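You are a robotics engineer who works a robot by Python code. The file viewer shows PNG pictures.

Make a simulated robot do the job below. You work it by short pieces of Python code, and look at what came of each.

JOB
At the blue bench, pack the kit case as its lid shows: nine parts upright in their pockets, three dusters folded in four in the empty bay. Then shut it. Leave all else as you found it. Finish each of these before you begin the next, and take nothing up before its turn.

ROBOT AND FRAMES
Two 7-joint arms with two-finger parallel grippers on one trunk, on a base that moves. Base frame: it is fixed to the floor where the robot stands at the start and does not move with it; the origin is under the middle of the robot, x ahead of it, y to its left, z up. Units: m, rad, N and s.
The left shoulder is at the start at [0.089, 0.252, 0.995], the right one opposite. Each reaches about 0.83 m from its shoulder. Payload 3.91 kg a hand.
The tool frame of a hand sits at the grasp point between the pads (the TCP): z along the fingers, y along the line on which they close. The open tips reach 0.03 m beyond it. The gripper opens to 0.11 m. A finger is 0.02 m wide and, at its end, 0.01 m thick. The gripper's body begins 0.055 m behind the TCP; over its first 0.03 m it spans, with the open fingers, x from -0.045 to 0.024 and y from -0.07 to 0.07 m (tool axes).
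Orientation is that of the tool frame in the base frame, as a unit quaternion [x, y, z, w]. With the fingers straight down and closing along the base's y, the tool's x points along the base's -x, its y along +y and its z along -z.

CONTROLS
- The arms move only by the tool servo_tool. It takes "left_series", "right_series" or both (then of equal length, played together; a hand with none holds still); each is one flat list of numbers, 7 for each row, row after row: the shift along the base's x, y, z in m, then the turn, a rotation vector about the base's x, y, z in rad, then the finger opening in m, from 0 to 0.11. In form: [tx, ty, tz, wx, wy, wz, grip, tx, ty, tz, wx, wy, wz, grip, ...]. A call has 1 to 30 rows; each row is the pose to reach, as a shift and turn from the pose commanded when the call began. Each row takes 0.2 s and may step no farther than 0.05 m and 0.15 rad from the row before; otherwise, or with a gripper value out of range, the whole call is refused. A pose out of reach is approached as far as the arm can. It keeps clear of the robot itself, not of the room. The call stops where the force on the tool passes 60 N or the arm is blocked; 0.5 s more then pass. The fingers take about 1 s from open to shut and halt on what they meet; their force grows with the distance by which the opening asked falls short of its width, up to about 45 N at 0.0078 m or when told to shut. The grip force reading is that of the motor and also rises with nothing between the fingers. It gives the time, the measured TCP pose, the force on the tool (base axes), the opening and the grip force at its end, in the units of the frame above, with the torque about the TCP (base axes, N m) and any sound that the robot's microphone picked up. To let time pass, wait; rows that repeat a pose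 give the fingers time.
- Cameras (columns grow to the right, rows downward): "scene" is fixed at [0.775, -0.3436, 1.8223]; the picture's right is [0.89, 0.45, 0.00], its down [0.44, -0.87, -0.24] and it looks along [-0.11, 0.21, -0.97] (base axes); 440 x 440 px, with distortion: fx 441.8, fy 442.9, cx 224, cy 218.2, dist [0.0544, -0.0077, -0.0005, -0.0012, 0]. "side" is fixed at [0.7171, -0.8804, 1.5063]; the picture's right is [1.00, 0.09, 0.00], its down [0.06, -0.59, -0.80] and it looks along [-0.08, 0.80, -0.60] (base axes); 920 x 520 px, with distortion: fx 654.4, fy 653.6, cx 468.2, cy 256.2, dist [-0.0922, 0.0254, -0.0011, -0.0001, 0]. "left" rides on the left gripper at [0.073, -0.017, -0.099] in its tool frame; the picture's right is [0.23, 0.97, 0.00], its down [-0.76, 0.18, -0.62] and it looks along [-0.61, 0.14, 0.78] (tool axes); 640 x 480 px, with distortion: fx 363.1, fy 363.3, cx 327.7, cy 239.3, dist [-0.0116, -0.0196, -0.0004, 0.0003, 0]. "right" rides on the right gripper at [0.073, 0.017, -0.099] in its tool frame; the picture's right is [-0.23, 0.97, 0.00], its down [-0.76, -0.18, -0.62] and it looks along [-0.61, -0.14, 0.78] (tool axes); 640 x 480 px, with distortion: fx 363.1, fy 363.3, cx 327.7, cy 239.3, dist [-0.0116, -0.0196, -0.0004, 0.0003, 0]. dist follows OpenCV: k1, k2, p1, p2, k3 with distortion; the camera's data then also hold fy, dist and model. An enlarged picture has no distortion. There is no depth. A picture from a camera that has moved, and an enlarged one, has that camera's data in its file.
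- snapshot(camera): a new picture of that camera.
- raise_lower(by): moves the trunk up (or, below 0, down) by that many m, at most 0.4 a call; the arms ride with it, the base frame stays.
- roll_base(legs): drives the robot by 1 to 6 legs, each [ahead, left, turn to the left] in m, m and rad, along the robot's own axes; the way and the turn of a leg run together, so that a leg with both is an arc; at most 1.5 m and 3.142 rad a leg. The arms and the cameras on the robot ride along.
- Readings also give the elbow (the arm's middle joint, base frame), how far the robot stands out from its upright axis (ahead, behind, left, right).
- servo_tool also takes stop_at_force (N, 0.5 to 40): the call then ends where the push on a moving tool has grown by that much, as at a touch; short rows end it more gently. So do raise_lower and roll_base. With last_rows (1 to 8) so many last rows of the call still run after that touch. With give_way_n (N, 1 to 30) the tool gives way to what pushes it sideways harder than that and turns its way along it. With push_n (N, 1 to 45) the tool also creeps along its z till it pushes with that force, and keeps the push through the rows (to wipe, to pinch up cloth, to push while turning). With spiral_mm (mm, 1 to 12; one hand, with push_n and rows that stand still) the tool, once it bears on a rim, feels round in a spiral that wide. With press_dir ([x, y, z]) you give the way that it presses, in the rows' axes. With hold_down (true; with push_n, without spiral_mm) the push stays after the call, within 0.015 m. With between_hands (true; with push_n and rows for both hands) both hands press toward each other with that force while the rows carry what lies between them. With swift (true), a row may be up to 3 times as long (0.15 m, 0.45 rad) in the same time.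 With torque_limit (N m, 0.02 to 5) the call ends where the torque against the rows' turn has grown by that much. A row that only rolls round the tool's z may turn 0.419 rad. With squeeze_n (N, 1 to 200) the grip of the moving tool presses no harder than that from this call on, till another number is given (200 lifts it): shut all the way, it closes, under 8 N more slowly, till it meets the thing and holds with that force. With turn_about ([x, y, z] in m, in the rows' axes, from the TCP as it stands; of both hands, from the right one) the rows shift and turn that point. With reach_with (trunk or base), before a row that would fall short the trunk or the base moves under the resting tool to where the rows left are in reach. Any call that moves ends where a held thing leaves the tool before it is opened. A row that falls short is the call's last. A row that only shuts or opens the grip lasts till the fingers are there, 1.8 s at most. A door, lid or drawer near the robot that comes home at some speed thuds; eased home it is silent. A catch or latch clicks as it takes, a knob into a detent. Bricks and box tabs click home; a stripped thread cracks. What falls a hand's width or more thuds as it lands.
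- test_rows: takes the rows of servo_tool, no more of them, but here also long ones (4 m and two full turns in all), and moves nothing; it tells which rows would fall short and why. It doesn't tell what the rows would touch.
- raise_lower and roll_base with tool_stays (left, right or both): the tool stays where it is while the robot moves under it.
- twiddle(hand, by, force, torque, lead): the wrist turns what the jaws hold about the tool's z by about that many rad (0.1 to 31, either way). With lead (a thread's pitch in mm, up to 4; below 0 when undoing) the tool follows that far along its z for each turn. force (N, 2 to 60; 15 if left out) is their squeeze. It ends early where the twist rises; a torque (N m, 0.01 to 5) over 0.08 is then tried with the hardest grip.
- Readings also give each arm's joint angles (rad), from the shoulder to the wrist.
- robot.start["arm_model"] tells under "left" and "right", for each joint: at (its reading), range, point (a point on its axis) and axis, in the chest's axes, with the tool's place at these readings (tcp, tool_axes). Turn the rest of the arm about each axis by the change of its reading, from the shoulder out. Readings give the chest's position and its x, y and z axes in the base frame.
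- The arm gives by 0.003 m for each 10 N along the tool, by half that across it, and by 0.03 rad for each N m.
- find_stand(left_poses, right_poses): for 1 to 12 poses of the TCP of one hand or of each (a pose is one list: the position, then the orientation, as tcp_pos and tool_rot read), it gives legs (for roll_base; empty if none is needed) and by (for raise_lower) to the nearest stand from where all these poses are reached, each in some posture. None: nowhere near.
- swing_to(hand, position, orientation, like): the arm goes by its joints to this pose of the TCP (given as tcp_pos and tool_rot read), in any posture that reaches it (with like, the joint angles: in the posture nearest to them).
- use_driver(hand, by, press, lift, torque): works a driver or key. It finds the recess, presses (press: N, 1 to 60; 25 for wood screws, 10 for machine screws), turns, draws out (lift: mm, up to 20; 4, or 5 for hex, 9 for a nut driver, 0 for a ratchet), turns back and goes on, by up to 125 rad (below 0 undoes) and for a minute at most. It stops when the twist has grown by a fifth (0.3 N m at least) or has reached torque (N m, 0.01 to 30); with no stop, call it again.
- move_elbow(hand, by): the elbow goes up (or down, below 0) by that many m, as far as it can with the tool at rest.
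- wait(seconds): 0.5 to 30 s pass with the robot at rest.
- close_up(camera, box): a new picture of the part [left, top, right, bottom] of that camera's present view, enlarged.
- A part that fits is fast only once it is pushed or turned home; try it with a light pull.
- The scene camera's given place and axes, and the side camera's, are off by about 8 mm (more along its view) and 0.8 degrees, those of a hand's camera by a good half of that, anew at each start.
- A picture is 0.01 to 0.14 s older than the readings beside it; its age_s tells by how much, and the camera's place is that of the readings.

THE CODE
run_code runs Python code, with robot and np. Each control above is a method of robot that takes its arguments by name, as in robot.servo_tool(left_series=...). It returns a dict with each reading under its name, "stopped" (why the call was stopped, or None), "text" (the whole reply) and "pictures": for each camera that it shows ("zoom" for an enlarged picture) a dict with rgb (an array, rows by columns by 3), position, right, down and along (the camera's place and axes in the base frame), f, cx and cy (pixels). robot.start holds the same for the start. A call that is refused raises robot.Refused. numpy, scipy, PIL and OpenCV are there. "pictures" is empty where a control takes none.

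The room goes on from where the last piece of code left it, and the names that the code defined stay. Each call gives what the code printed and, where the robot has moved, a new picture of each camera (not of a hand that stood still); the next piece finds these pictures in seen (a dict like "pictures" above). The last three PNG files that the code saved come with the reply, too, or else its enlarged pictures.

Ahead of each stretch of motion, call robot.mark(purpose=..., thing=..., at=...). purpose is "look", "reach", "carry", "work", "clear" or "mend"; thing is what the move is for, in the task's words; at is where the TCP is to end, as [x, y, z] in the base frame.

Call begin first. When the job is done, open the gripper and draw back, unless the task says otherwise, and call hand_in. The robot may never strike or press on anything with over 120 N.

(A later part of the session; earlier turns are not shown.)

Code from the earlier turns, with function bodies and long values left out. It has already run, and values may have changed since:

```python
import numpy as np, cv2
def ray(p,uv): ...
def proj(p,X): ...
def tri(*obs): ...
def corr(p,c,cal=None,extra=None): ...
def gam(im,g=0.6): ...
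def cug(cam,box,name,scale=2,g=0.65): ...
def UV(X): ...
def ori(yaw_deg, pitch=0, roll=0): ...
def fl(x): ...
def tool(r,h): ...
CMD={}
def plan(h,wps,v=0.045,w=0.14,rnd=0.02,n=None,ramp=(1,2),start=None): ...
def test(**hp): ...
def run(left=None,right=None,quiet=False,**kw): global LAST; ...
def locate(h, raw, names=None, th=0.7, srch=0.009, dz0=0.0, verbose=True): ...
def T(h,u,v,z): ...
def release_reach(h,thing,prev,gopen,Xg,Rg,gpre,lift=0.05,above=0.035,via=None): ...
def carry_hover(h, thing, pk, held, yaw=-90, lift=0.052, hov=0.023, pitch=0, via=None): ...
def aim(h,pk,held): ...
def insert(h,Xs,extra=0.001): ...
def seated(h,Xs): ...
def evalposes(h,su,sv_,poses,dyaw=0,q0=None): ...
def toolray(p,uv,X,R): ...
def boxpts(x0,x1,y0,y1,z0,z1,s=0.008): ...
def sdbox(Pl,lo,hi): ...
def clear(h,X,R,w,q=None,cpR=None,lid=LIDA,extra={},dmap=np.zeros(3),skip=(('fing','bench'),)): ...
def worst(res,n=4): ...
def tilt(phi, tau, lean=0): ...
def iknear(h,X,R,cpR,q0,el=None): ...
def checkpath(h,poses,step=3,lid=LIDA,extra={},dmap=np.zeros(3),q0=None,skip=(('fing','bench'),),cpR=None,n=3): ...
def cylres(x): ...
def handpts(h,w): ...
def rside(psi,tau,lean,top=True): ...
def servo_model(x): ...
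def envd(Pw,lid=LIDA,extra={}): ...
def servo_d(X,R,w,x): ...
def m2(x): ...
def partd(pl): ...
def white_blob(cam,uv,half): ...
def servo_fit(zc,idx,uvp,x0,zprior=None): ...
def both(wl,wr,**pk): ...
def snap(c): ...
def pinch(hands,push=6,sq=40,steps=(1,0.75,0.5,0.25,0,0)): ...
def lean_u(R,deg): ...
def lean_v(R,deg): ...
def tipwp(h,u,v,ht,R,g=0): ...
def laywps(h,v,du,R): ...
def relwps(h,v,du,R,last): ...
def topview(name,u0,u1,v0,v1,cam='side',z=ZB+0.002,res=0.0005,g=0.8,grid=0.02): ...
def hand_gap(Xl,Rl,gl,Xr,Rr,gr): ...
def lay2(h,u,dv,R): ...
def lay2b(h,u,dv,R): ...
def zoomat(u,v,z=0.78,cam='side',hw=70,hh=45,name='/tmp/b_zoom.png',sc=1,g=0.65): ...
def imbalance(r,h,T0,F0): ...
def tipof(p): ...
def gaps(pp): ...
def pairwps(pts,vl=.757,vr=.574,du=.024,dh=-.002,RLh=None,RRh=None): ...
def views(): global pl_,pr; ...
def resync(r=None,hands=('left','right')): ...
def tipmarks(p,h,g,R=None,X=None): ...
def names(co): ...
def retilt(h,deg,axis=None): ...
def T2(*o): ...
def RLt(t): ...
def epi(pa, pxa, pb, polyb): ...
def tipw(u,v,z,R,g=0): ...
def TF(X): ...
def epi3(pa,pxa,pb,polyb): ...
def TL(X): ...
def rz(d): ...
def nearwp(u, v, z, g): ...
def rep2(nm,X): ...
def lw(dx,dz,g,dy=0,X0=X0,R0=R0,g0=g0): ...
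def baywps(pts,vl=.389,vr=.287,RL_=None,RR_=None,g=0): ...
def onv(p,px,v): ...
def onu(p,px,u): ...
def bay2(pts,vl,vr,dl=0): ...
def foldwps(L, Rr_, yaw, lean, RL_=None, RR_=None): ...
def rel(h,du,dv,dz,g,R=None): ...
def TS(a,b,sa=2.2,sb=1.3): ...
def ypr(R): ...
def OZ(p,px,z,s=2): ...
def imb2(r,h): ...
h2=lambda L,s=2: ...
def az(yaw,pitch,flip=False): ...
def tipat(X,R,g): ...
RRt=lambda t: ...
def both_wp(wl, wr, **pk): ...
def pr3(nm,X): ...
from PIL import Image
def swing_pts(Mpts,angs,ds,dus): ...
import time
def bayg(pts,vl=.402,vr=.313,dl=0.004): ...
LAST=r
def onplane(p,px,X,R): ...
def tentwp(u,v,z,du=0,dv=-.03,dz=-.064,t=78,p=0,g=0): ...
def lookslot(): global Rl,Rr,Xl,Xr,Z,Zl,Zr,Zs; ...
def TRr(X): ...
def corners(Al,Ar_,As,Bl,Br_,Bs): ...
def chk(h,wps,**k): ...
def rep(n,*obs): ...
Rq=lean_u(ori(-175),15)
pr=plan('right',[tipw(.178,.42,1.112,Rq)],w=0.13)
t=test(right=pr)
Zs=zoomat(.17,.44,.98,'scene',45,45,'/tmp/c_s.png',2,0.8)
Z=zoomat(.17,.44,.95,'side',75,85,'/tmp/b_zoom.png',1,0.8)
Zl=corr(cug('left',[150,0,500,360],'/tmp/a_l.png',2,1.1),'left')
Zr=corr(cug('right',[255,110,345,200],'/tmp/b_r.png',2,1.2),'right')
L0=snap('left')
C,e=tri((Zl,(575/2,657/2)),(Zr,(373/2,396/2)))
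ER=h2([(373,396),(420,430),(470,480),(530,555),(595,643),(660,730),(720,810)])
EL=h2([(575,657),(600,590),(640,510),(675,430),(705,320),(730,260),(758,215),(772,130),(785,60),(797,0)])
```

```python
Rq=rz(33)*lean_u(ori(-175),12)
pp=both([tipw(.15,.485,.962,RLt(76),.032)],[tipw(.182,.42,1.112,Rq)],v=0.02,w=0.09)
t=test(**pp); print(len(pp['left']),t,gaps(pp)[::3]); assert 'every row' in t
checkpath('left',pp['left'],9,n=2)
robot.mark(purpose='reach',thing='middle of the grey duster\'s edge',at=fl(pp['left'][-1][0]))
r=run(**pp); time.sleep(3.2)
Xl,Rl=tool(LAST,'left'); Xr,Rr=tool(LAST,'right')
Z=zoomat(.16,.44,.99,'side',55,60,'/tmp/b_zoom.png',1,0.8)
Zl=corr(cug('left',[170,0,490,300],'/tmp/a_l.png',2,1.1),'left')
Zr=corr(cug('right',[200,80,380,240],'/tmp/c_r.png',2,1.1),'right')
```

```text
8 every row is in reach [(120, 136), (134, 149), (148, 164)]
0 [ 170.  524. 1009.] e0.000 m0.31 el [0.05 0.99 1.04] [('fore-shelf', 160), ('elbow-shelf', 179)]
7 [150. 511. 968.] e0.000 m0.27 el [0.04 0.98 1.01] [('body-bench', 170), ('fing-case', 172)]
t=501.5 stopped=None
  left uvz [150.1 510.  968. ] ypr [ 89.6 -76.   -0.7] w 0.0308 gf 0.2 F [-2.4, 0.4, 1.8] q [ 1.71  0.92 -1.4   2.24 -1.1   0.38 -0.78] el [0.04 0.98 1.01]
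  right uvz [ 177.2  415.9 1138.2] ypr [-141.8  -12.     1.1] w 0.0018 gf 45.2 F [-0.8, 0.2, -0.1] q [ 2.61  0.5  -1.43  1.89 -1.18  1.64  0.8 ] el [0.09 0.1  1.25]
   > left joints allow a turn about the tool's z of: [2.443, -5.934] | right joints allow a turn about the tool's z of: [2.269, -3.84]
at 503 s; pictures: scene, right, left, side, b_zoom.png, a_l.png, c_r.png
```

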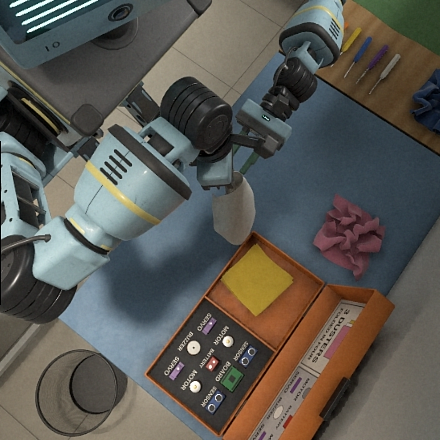

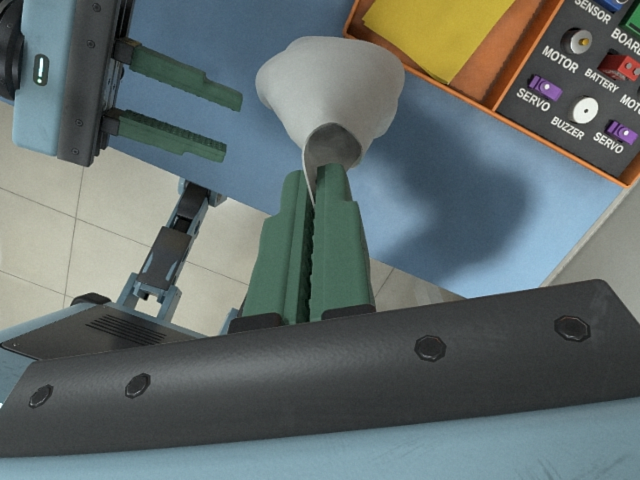

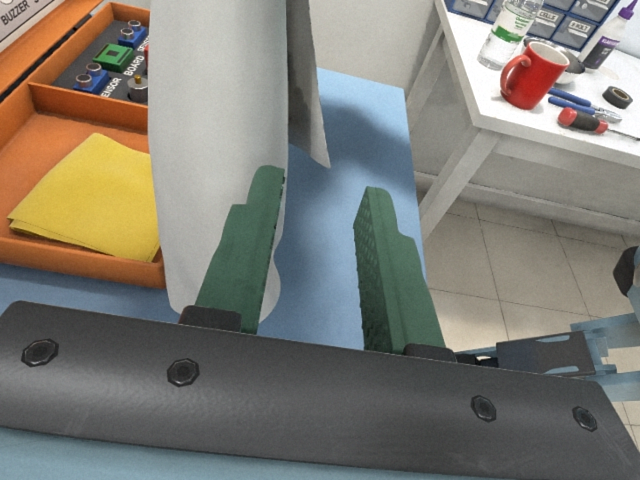

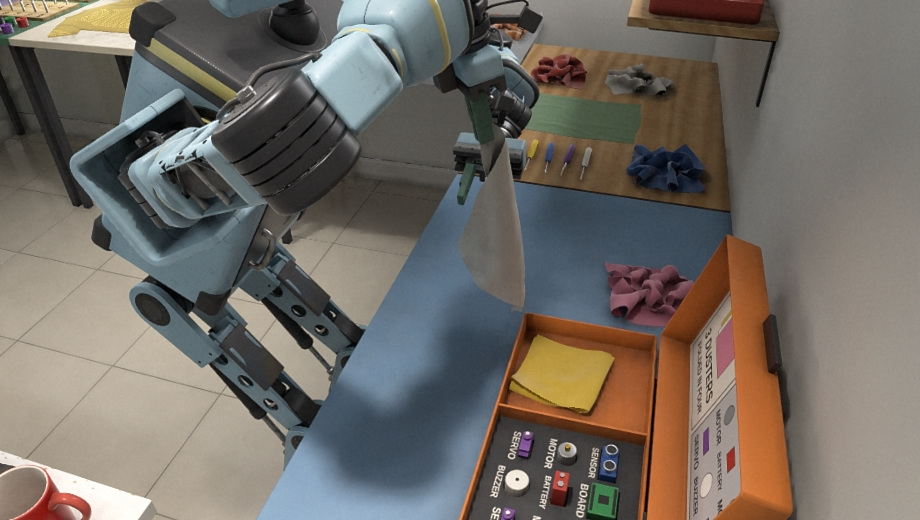

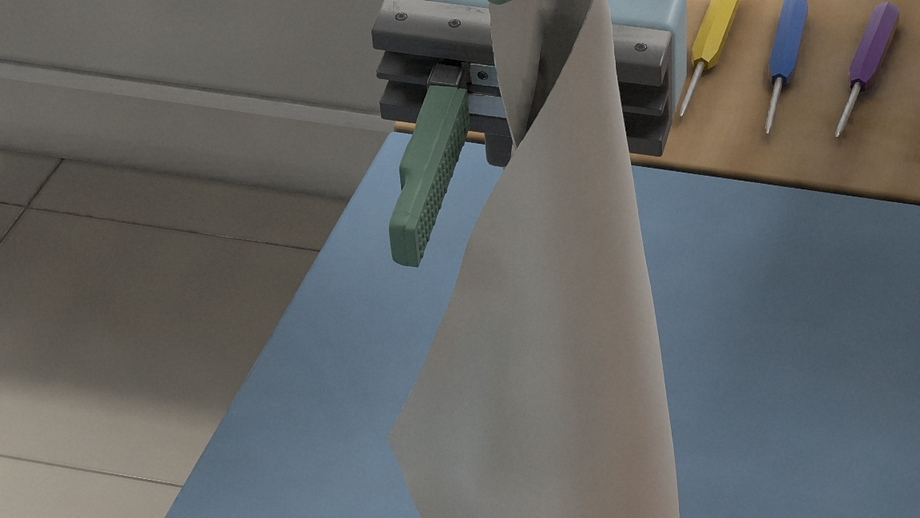

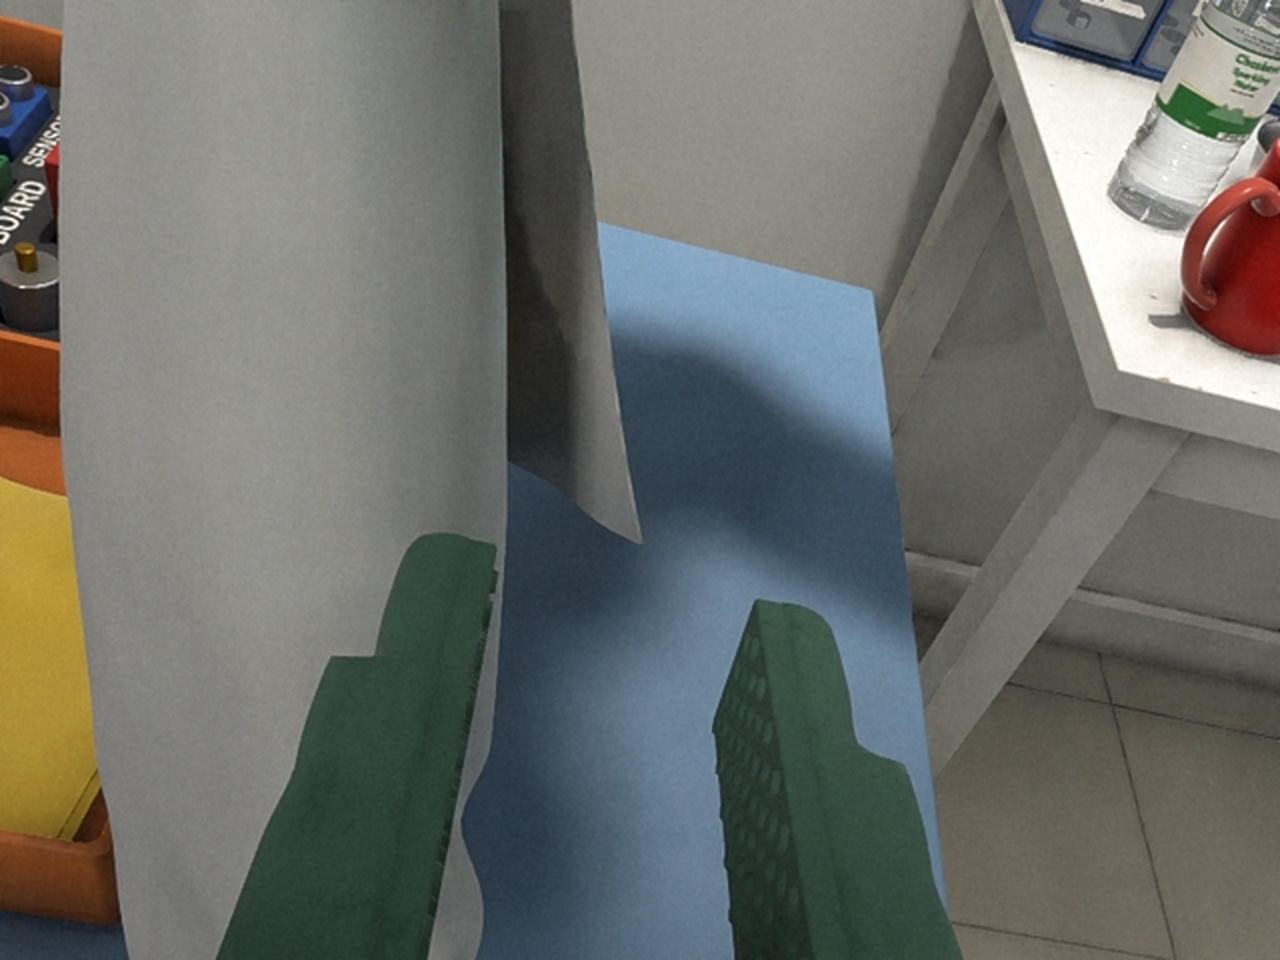

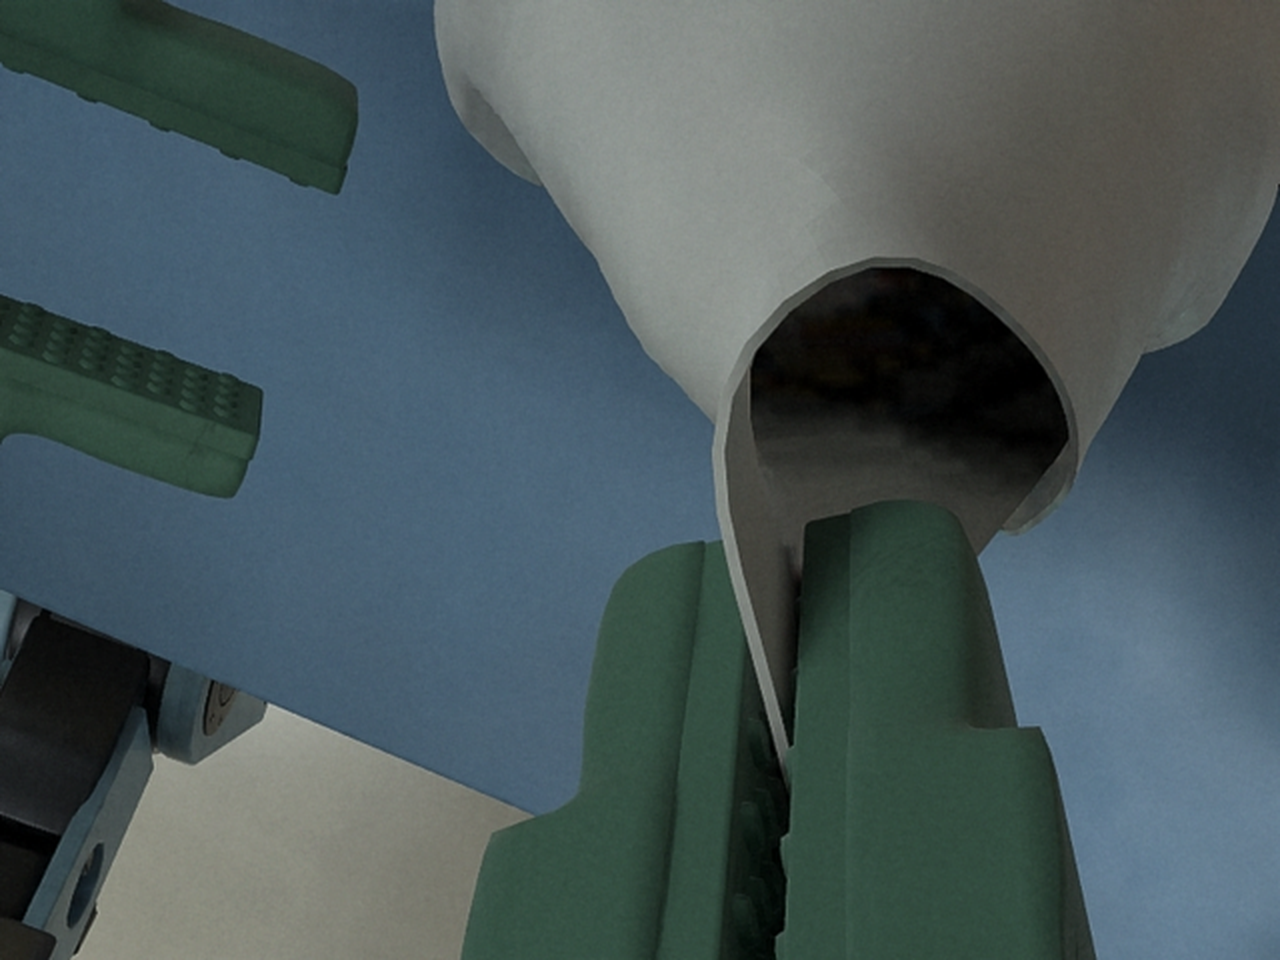

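```python
C,e=tri((Zl,(641/2,543/2)),(Z,(388,438))); print('corner',np.round(UV(C)*1000),e)
EZ=[(388,438),(420,365),(455,290),(472,235),(495,190),(518,148),(560,70),(595,0)]
EL=h2([(641,543),(622,430),(605,300),(590,170),(572,0)])
for px in EL:
    X=epi3(Zl,px,Z,EZ); print(np.round(UV(X)*1000),np.round(proj(Z,[X])[0]),round(1000*np.linalg.norm(X-C)))
for px in EZ: print(px,[onv(Z,px,v)[[0,2]].tolist() for v in (.39,.40,.41,.42)])
Zs=zoomat(.17,.41,1.0,'scene',35,35,'/tmp/c_s.png',2,0.8)
```

```text
corner [140. 421. 925.] [0.001, 0.001]
[143. 436. 937.] [411. 386.] 20
[151. 436. 959.] [432. 338.] 39
[158. 431. 976.] [447. 308.] 55
[164. 443. 999.] [472. 234.] 81
[ 169.  432. 1013.] [480. 218.] 93
(388, 438) [[149.0, 948.0], [146.0, 941.0], [143.0, 933.0], [140.0, 925.0]]
(420, 365) [[160.0, 980.0], [157.0, 973.0], [154.0, 966.0], [152.0, 958.0]]
(455, 290) [[172.0, 1011.0], [169.0, 1004.0], [167.0, 998.0], [164.0, 991.0]]
(472, 235) [[178.0, 1033.0], [175.0, 1026.0], [172.0, 1020.0], [170.0, 1013.0]]
(495, 190) [[185.0, 1050.0], [182.0, 1044.0], [180.0, 1038.0], [177.0, 1032.0]]
(518, 148) [[192.0, 1066.0], [190.0, 1060.0], [187.0, 1054.0], [185.0, 1048.0]]
(560, 70) [[205.0, 1095.0], [202.0, 1089.0], [200.0, 1084.0], [198.0, 1078.0]]
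(595, 0) [[214.0, 1119.0], [212.0, 1114.0], [210.0, 1109.0], [208.0, 1104.0]]
at 503 s; pictures: c_s.png
```

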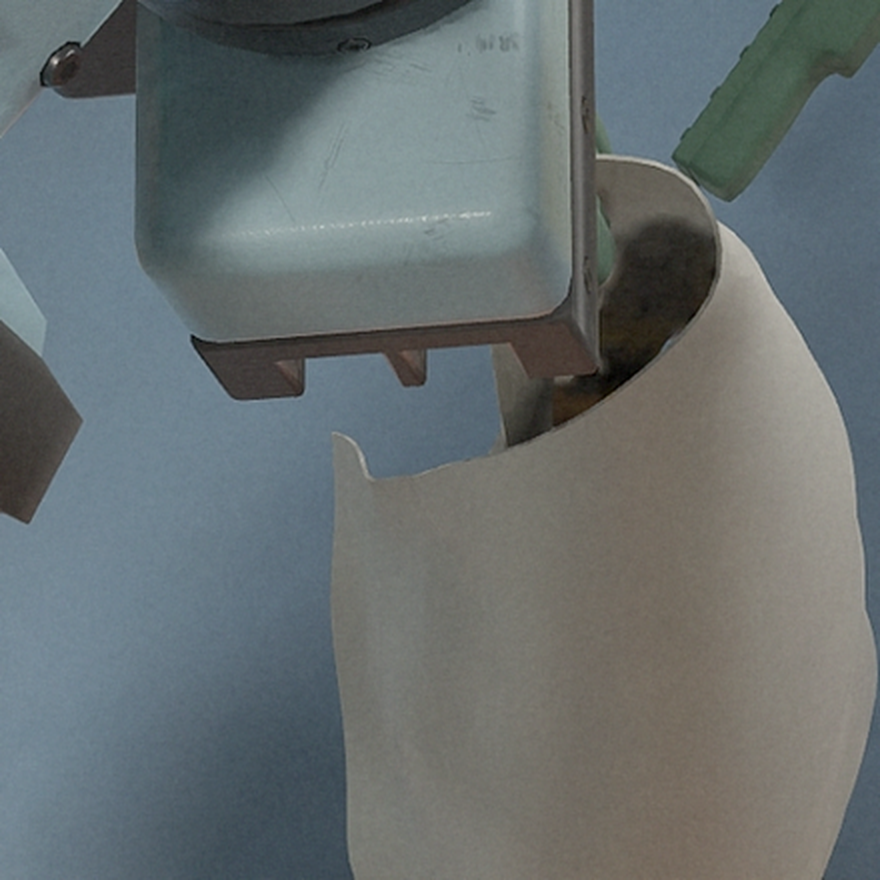

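```python
ES=h2([(333,433),(348,437),(362,455),(372,478),(420,475),(465,460),(505,447),(580,412),(650,360),(705,290),(720,240),(700,190),(660,162),(598,157)])
print('corner',T2((Zs,ES[0]),(Z,(388,438))),T2((Zs,ES[0]),(Zl,(641/2,543/2))))
EZ=[(388,438),(404,402),(420,365),(438,328),(455,290),(464,262),(472,235),(482,212),(495,190),(518,148),(540,108),(560,70),(578,35),(595,0)]
P_=[epi3(Z,px,Zs,ES) for px in EZ]; s=0
for i,X in enumerate(P_):
    if i: s+=np.linalg.norm(X-P_[i-1])
    print(np.round(UV(X)*1000),round(s*1000),np.round(proj(Zs,[X])[0]*2),np.round(proj(Zl,[X])[0]*2))
ER=h2([(1077,440),(1050,365),(990,298),(900,260),(800,292),(740,360),(718,450),(728,560),(760,680),(790,770)])
Q_=[epi3(Zr,px,Zs,ES) for px in ER[:7]]+[Xr+Rr.apply(onplane(Zr,px,Xr,Rr)/1000) for px in ER[7:]]; s=0
for i,X in enumerate(Q_):
    if i: s+=np.linalg.norm(X-Q_[i-1])
    print('top',np.round(UV(X)*1000),round(s*1000),TRr(X))
```

```text
corner (array([140., 418., 927.]), [0.0001, 0.0001]) (array([140., 419., 923.]), [0.0009, 0.0009])
[140. 418. 927.] 0 [333. 433.] [650. 526.]
[147. 415. 946.] 21 [350. 439.] [637. 420.]
[155. 409. 967.] 44 [362. 455.] [623. 283.]
[163. 402. 987.] 67 [374. 478.] [601. 120.]
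[ 169.  400. 1004.] 85 [398. 476.] [582. -22.]
[ 173.  398. 1017.] 99 [406. 476.] [ 575. -144.]
[ 176.  396. 1029.] 111 [414. 475.] [ 568. -273.]
[ 179.  395. 1038.] 121 [429. 472.] [ 555. -386.]
[ 183.  397. 1046.] 130 [454. 464.] [ 531. -490.]
[ 190.  399. 1061.] 146 [498. 449.] [ 485. -729.]
[ 196.  402. 1074.] 161 [546. 428.] [ 431. -994.]
[ 201.  405. 1086.] 175 [591. 404.] [  369. -1306.]
[ 205.  411. 1096.] 187 [641. 367.] [  298. -1640.]
[ 207.  423. 1102.] 200 [703. 297.] [  214. -2008.]
top [ 193.  402. 1064.] 0 [-11.9  19.   73.8]
top [ 199.  409. 1076.] 16 [-0.1 18.1 63.5]
top [ 203.  416. 1083.] 26 [ 8.2 14.8 58.7]
top [ 199.  422. 1063.] 47 [ 5.1  7.3 78.5]
top [178. 427. 977.] 136 [-26.4 -11.8 159.1]
top [146. 430. 883.] 235 [-68.8 -35.7 245.9]
top [ 193.  430. 1117.] 474 [16.2 -2.1 25.3]
top [ 192.  427. 1134.] 492 [17.7 -0.   7.7]
top [ 187.  423. 1134.] 499 [10.7  0.   6.3]
top [ 182.  419. 1132.] 506 [ 4.1 -0.   6.8]
at 503 s; pictures: none, as the robot has not moved
```

```python
Rq=rz(-47)*lean_u(ori(-175),11)
pp=both([tipw(.158,.487,1.005,RLt(76),.032)],[tipw(.186,.425,1.112,Rq)],v=0.02,w=0.10)
t=test(**pp); print(len(pp['left']),t,gaps(pp)[::3]); assert 'every row' in t
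checkpath('right',pp['right'],20,n=2)
r=run(**pp); time.sleep(3.2)
Xl,Rl=tool(LAST,'left'); Xr,Rr=tool(LAST,'right')
Z=zoomat(.16,.44,.99,'side',55,60,'/tmp/b_zoom.png',1,0.8)
Zl=corr(cug('left',[170,0,490,300],'/tmp/a_l.png',2,1.1),'left')
Zs=zoomat(.17,.44,1.0,'scene',35,35,'/tmp/c_s.png',2,0.8)
```

```text
16 every row is in reach [(148, 164), (139, 156), (129, 148), (120, 140), (111, 132), (105, 126)]
0 [ 178.  418. 1138.] e0.000 m0.35 el [0.09 0.1  1.25] [('fing-case', 313), ('upper-bench', 314)]
15 [ 183.  429. 1138.] e0.000 m0.16 el [0.08 0.16 1.3 ] [('fing-case', 312), ('upper-bench', 314)]
t=506.8 stopped=None
  left uvz [ 158.2  512.  1011.9] ypr [ 89.9 -75.9  -0.4] w 0.0308 gf 0.0 F [-2.3, 0.3, 1.7] q [ 1.8   0.92 -1.36  2.24 -1.06  0.43 -0.69] el [0.05 0.98 1.03]
  right uvz [ 182.8  428.4 1137.3] ypr [138.2 -11.1   1.1] w 0.0018 gf 44.9 F [-1.1, -0.1, 0.2] q [ 2.79  0.31 -1.67  1.74 -1.06  1.71  2.11] el [0.08 0.16 1.3 ]
   > left joints allow a turn about the tool's z of: [2.443, -5.585] | right joints allow a turn about the tool's z of: [0.873, -5.236]
at 507 s; pictures: scene, right, left, side, b_zoom.png, a_l.png, c_s.png
```

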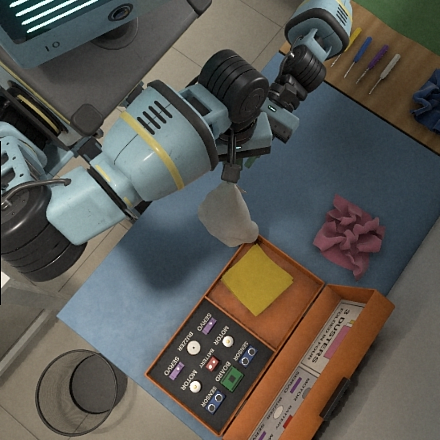

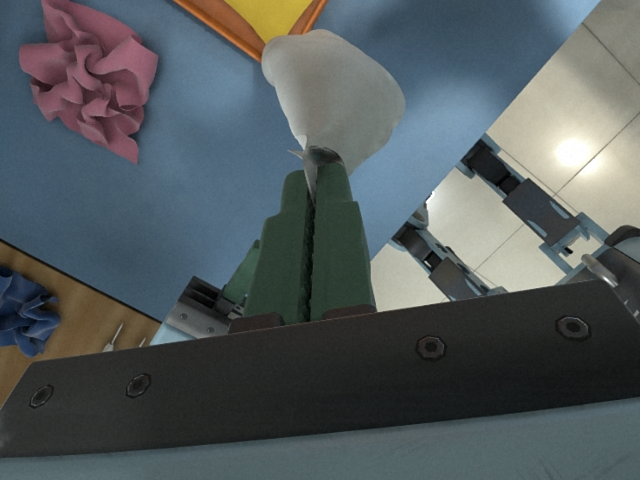

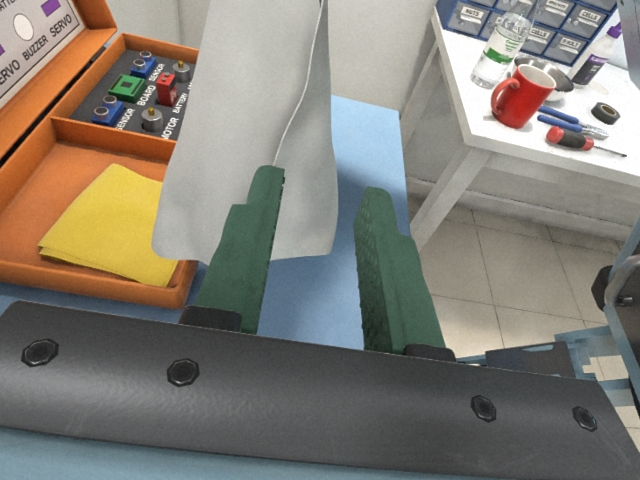

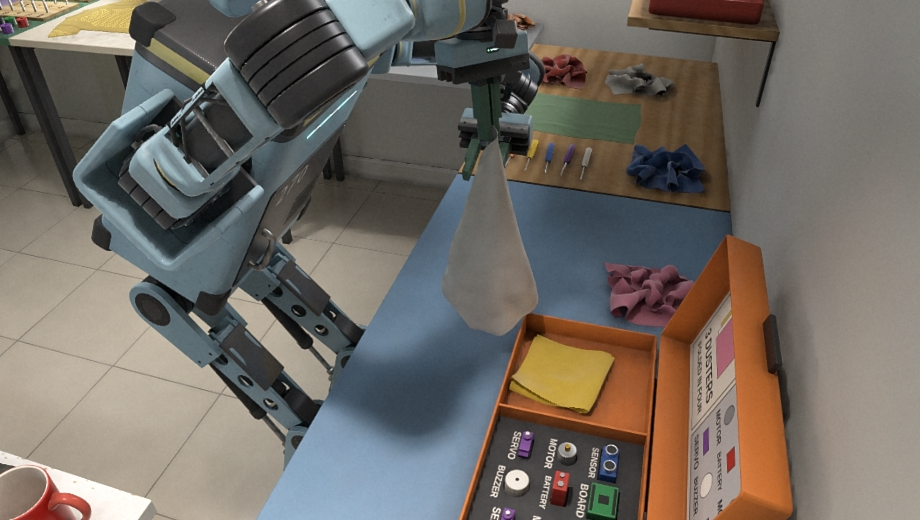

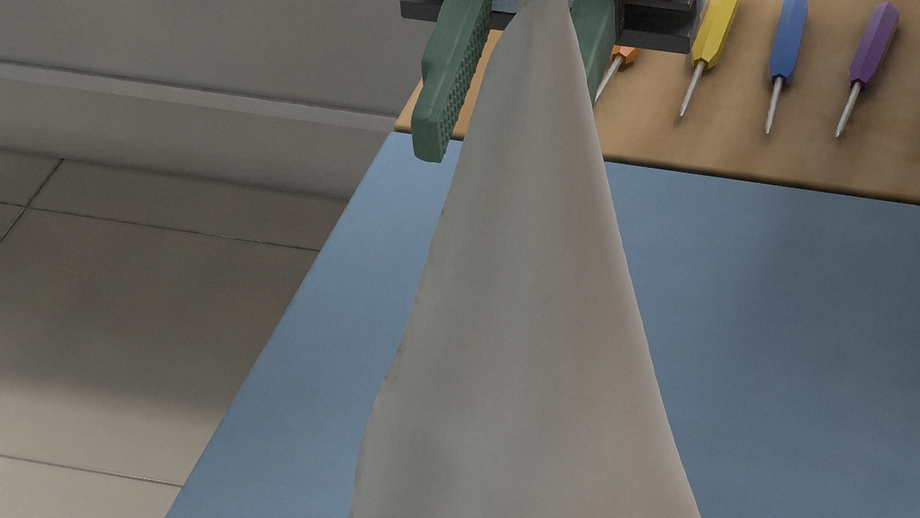

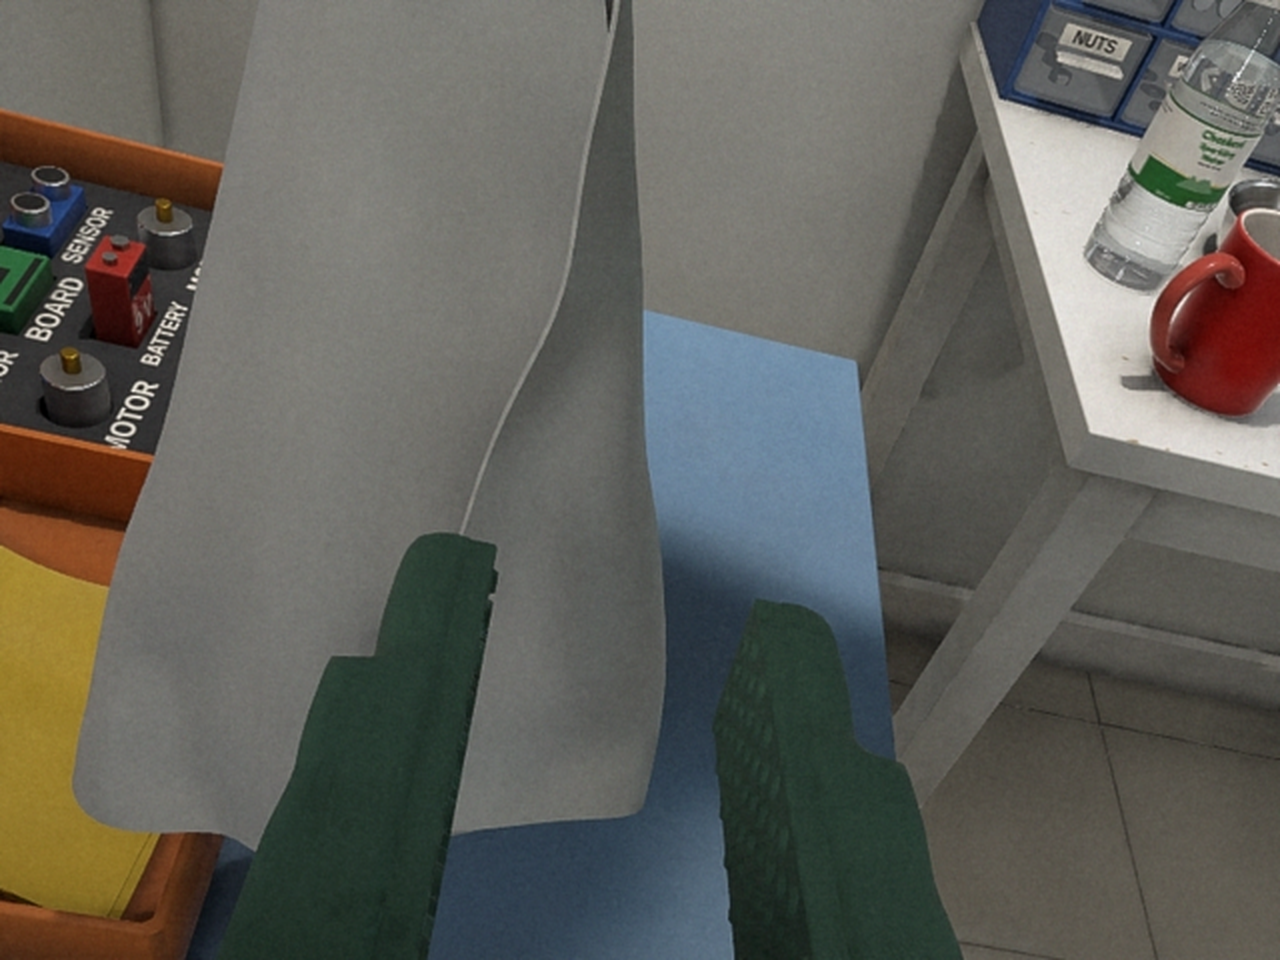

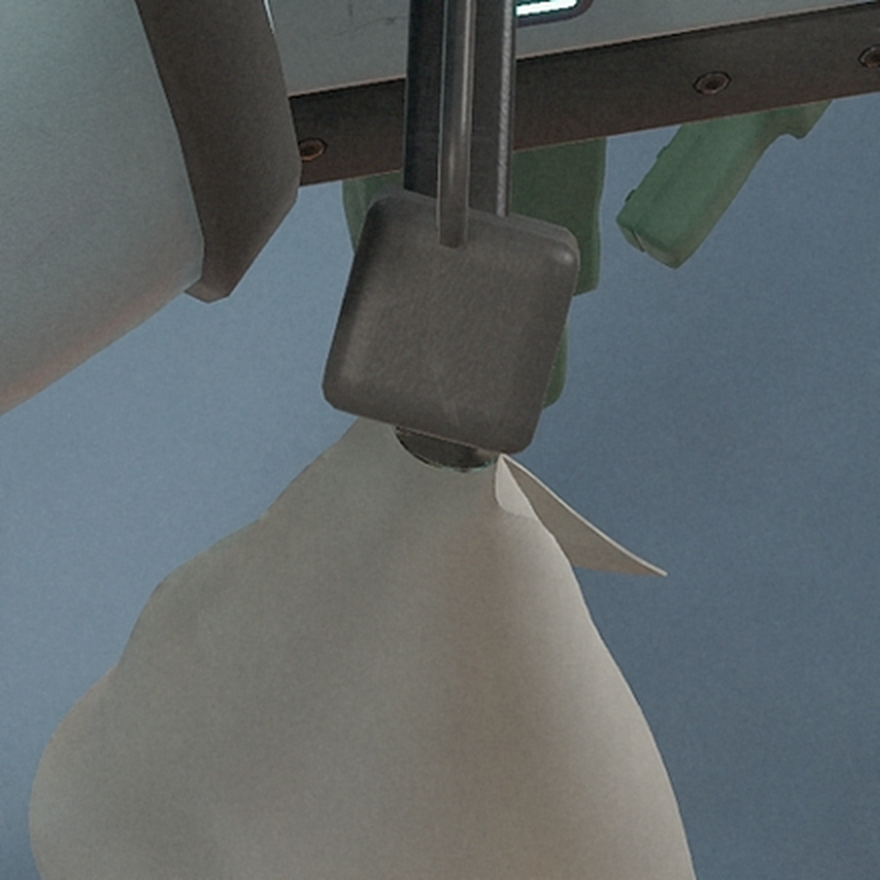

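```python
ims=[]
for k in range(3):
    r=robot.wait(seconds=0.6); LAST=r
    ims.append(snap('left')['rgb'][0:300,130:430])
Image.fromarray(np.hstack(ims)).resize((1350,450)).save('/tmp/a_seq.png'); print(r['clock'])
```

```text
509.6
at 510 s; pictures: scene, side, a_seq.png
```

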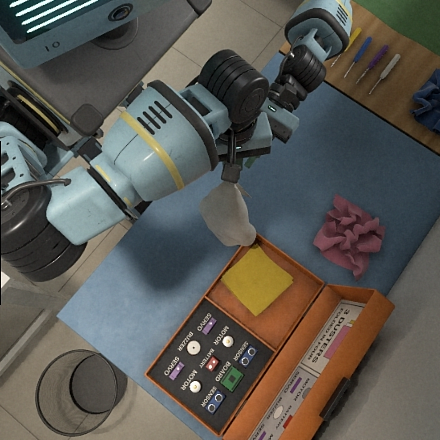

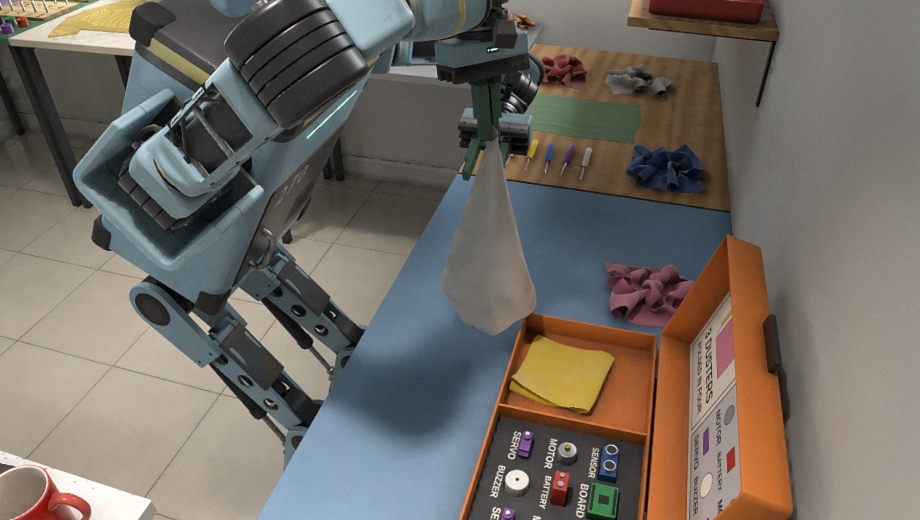

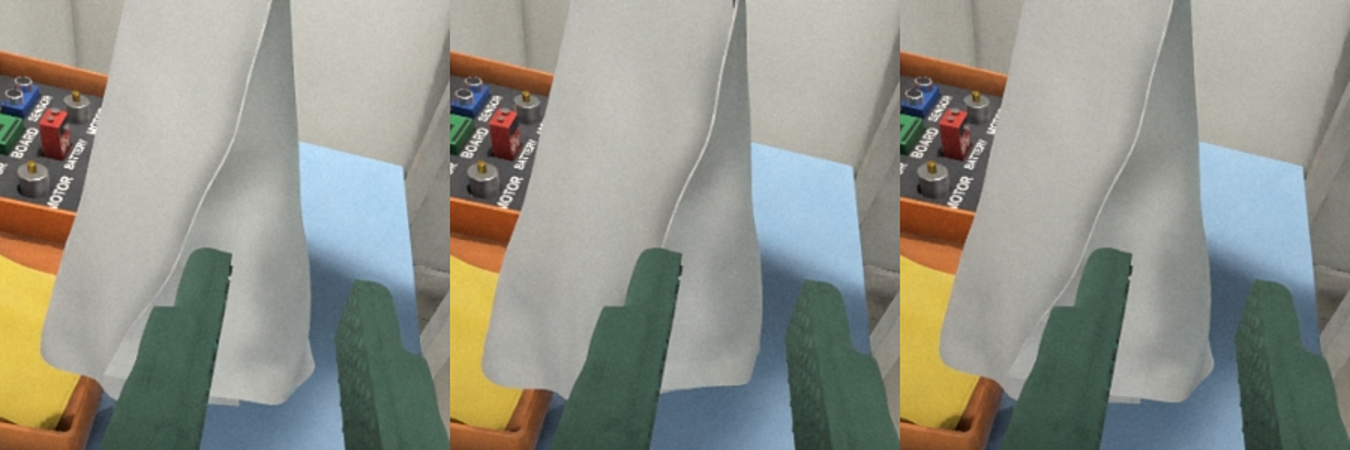

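```python
Rq=rz(-5)*lean_u(ori(-175),4)
pp=both([tipw(.16,.492,.968,RLt(76),.034)],[tipw(.18,.425,1.108,Rq)],v=0.02,w=0.085,ramp=(1,1))
t=test(**pp); print(len(pp['left']),t,gaps(pp)[::3]); assert 'every row' in t
r=run(**pp); time.sleep(3.2)
ims=[snap('left')['rgb'][0:300,170:470]]
for k in range(2):
    r=robot.wait(seconds=0.5); LAST=r
    ims.append(snap('left')['rgb'][0:300,170:470])
Image.fromarray(np.hstack(ims)).resize((1350,450)).save('/tmp/a_seq.png')
Xl,Rl=tool(LAST,'left'); Xr,Rr=tool(LAST,'right')
Z=zoomat(.16,.44,.99,'side',55,60,'/tmp/b_zoom.png',1,0.8)
Zs=zoomat(.17,.44,1.0,'scene',35,35,'/tmp/c_s.png',2,0.8)
L0=snap('left'); R0=snap('right')
```

```text
10 every row is in reach [(108, 128), (118, 138), (130, 147), (140, 156)]
t=512.4 stopped=None
  left uvz [160.  517.6 974.5] ypr [ 91.  -76.3   0.6] w 0.0339 gf 0.1 F [-2.1, 0.1, 1.8] q [ 1.68  0.92 -1.34  2.21 -1.04  0.44 -0.82] el [0.04 0.98 1.01]
  right uvz [ 178.2  424.8 1134.7] ypr [-180.    -4.     0.5] w 0.0018 gf 45.5 F [-0.6, 0.2, 0.1] q [ 2.66  0.4  -1.52  1.77 -1.08  1.71  1.41] el [0.1  0.13 1.26]
   > left joints allow a turn about the tool's z of: [2.443, -5.76] | right joints allow a turn about the tool's z of: [1.745, -4.538]
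at 517 s; pictures: scene, right, left, side, a_seq.png, b_zoom.png, c_s.png
```

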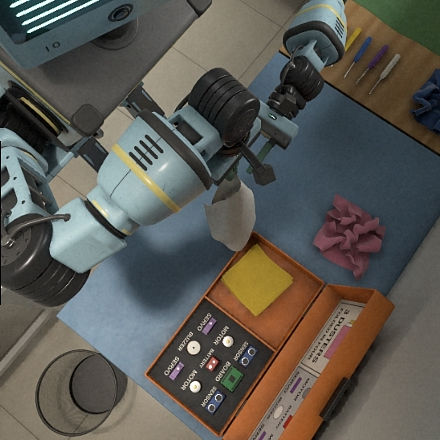

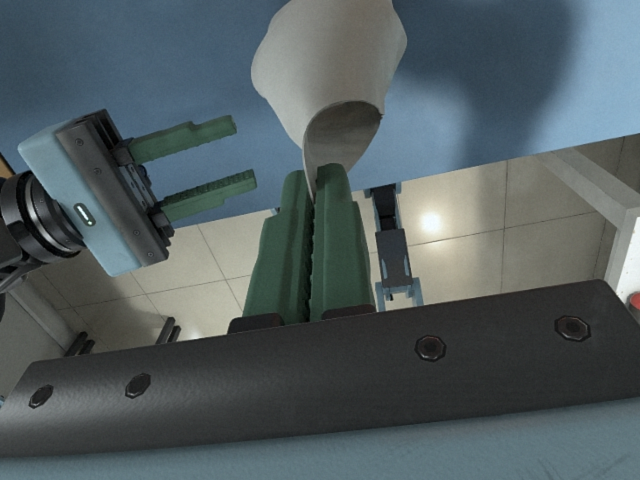

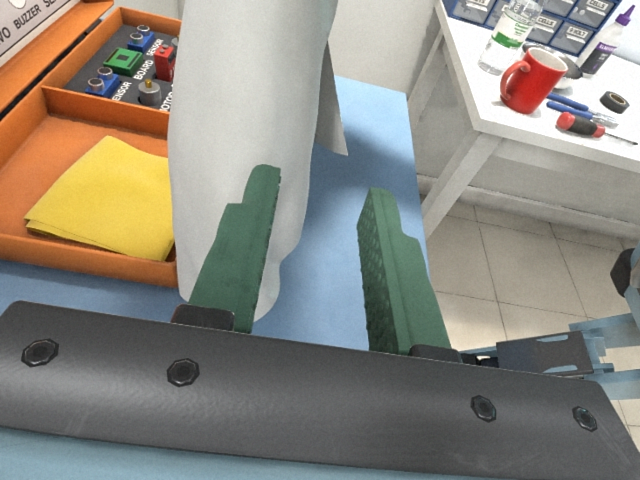

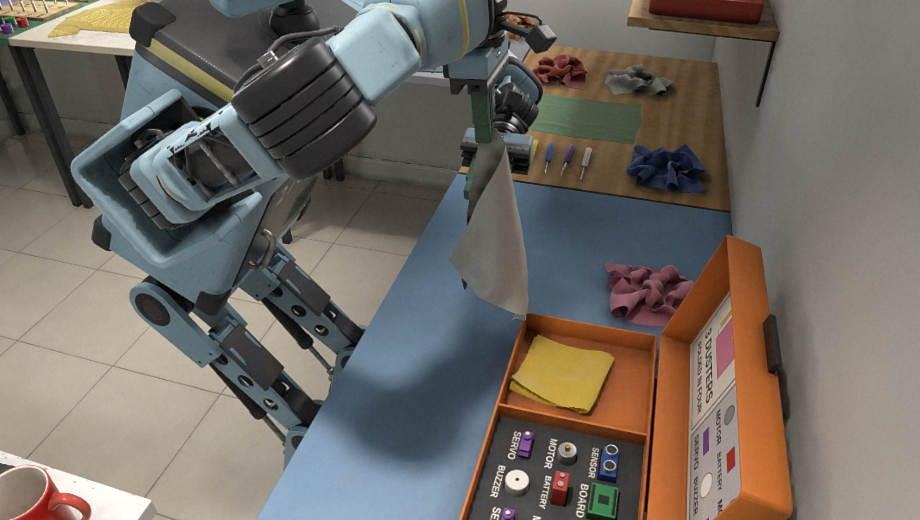

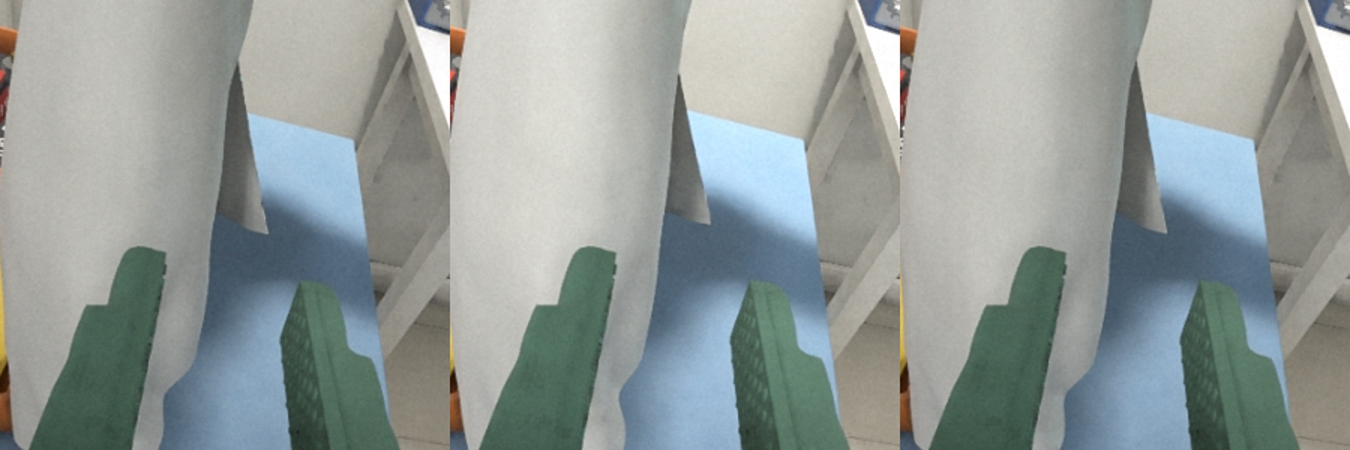

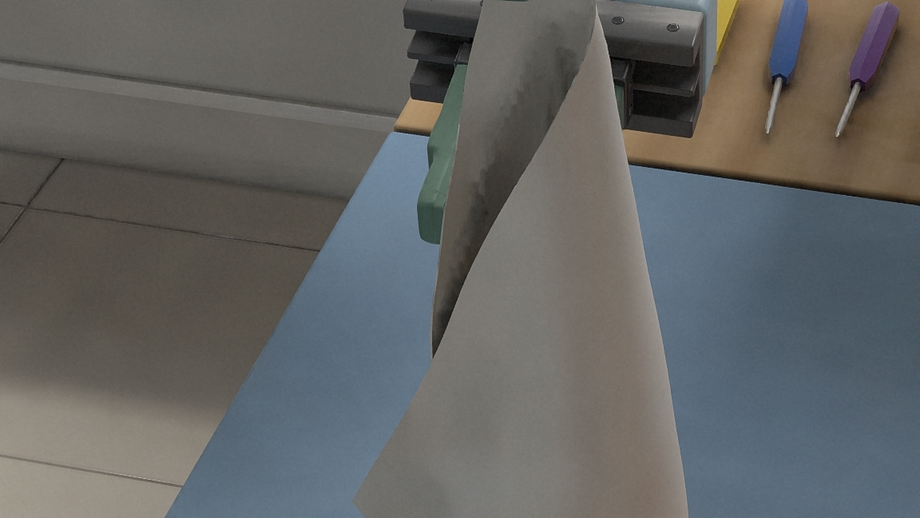

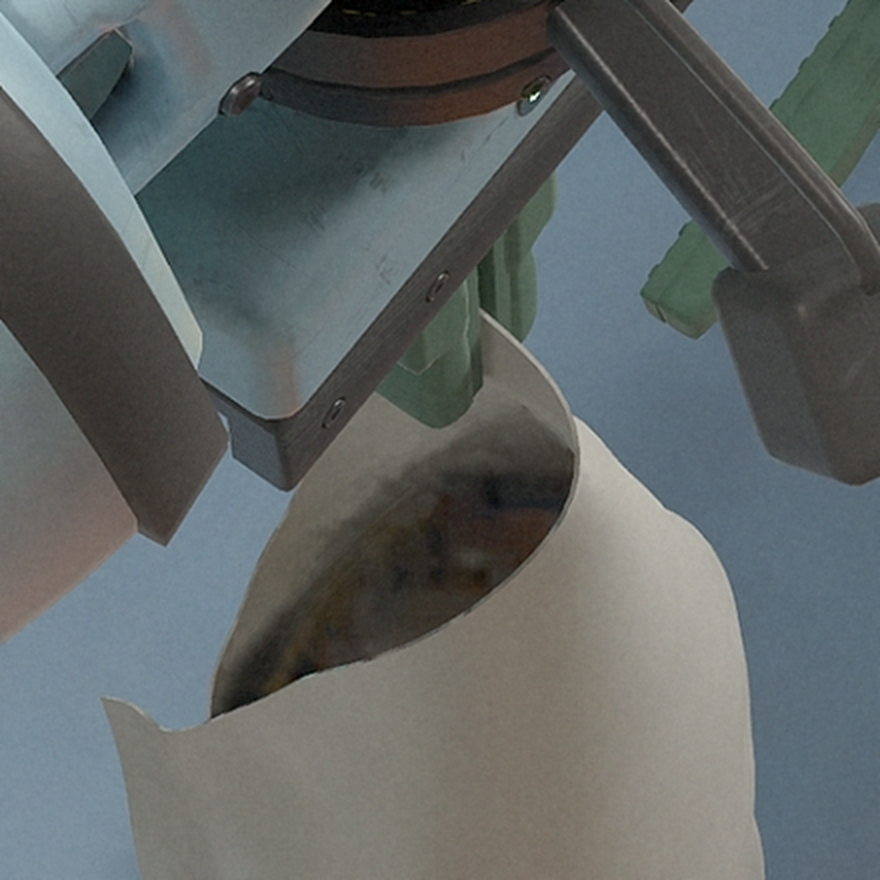

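```python
Z3=zoomat(.17,.41,.95,'side',75,85,'/tmp/b_zoom.png',1,0.8)
E2Z=[(482,0),(474,35),(466,70),(459,120),(452,170),(446,215),(440,260),(435,305),(432,350)]
E2S=h2([(375,395),(345,420),(320,450),(290,500),(268,540),(250,580),(232,620),(218,660),(210,715)])
c0=Xr+Rr.apply([-.003,0,.005]); print('held corner',np.round(UV(c0)*1000))
P2=[c0]+[epi3(Z,px,Zs,E2S) for px in E2Z]; s=0
for i,X in enumerate(P2):
    if i: s+=np.linalg.norm(X-P2[i-1])
    print('E2',np.round(UV(X)*1000),round(s*1000),np.round(proj(Zs,[X])[0]*2))
E1Z=[(353,502),(380,450),(410,400),(435,355),(458,300),(485,240),(515,185),(545,130),(572,85),(592,35)]
E1S=h2([(103,698),(130,705),(165,730),(210,720),(300,680),(380,655),(460,615),(530,560),(570,500),(578,440),(550,380),(485,312)])
P1=[epi3(Z,px,Zs,E1S) for px in E1Z]; s=0
for i,X in enumerate(P1):
    if i: s+=np.linalg.norm(X-P1[i-1])
    print('E1',np.round(UV(X)*1000),round(s*1000),np.round(proj(Zs,[X])[0]*2))
T_=[epi3(R0,px,Zs,E1S) for px in [(380,112),(362,100),(335,103),(315,118),(305,142),(308,175)]]+[c0]
print([np.round(UV(X)*1000).tolist() for X in T_])
```

```text
held corner [ 176.  425. 1129.]
E2 [ 176.  425. 1129.] 0 [418. 230.]
E2 [ 181.  391. 1114.] 38 [297. 479.]
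E2 [ 177.  395. 1100.] 53 [298. 474.]
E2 [ 174.  399. 1085.] 69 [299. 471.]
E2 [ 170.  405. 1064.] 91 [300. 474.]
E2 [ 165.  411. 1042.] 114 [305. 472.]
E2 [ 160.  424. 1017.] 143 [326. 442.]
E2 [154. 436. 991.] 172 [345. 419.]
E2 [149. 447. 965.] 200 [361. 406.]
E2 [165. 387. 989.] 267 [213. 697.]
E1 [136. 391. 918.] 0 [102. 698.]
E1 [147. 388. 945.] 29 [134. 707.]
E1 [159. 382. 971.] 59 [167. 730.]
E1 [167. 384. 990.] 79 [209. 720.]
E1 [ 175.  385. 1011.] 102 [248. 703.]
E1 [ 183.  386. 1034.] 126 [296. 682.]
E1 [ 191.  389. 1054.] 148 [353. 663.]
E1 [ 200.  393. 1072.] 168 [415. 637.]
E1 [ 206.  401. 1084.] 184 [484. 596.]
E1 [ 210.  407. 1099.] 201 [537. 550.]
[[165.0, 388.0, 973.0], [188.0, 400.0, 1023.0], [160.0, 422.0, 899.0], [207.0, 420.0, 1106.0], [199.0, 426.0, 1104.0], [186.0, 428.0, 1106.0], [176.0, 425.0, 1129.0]]
at 517 s; pictures: b_zoom.png
```

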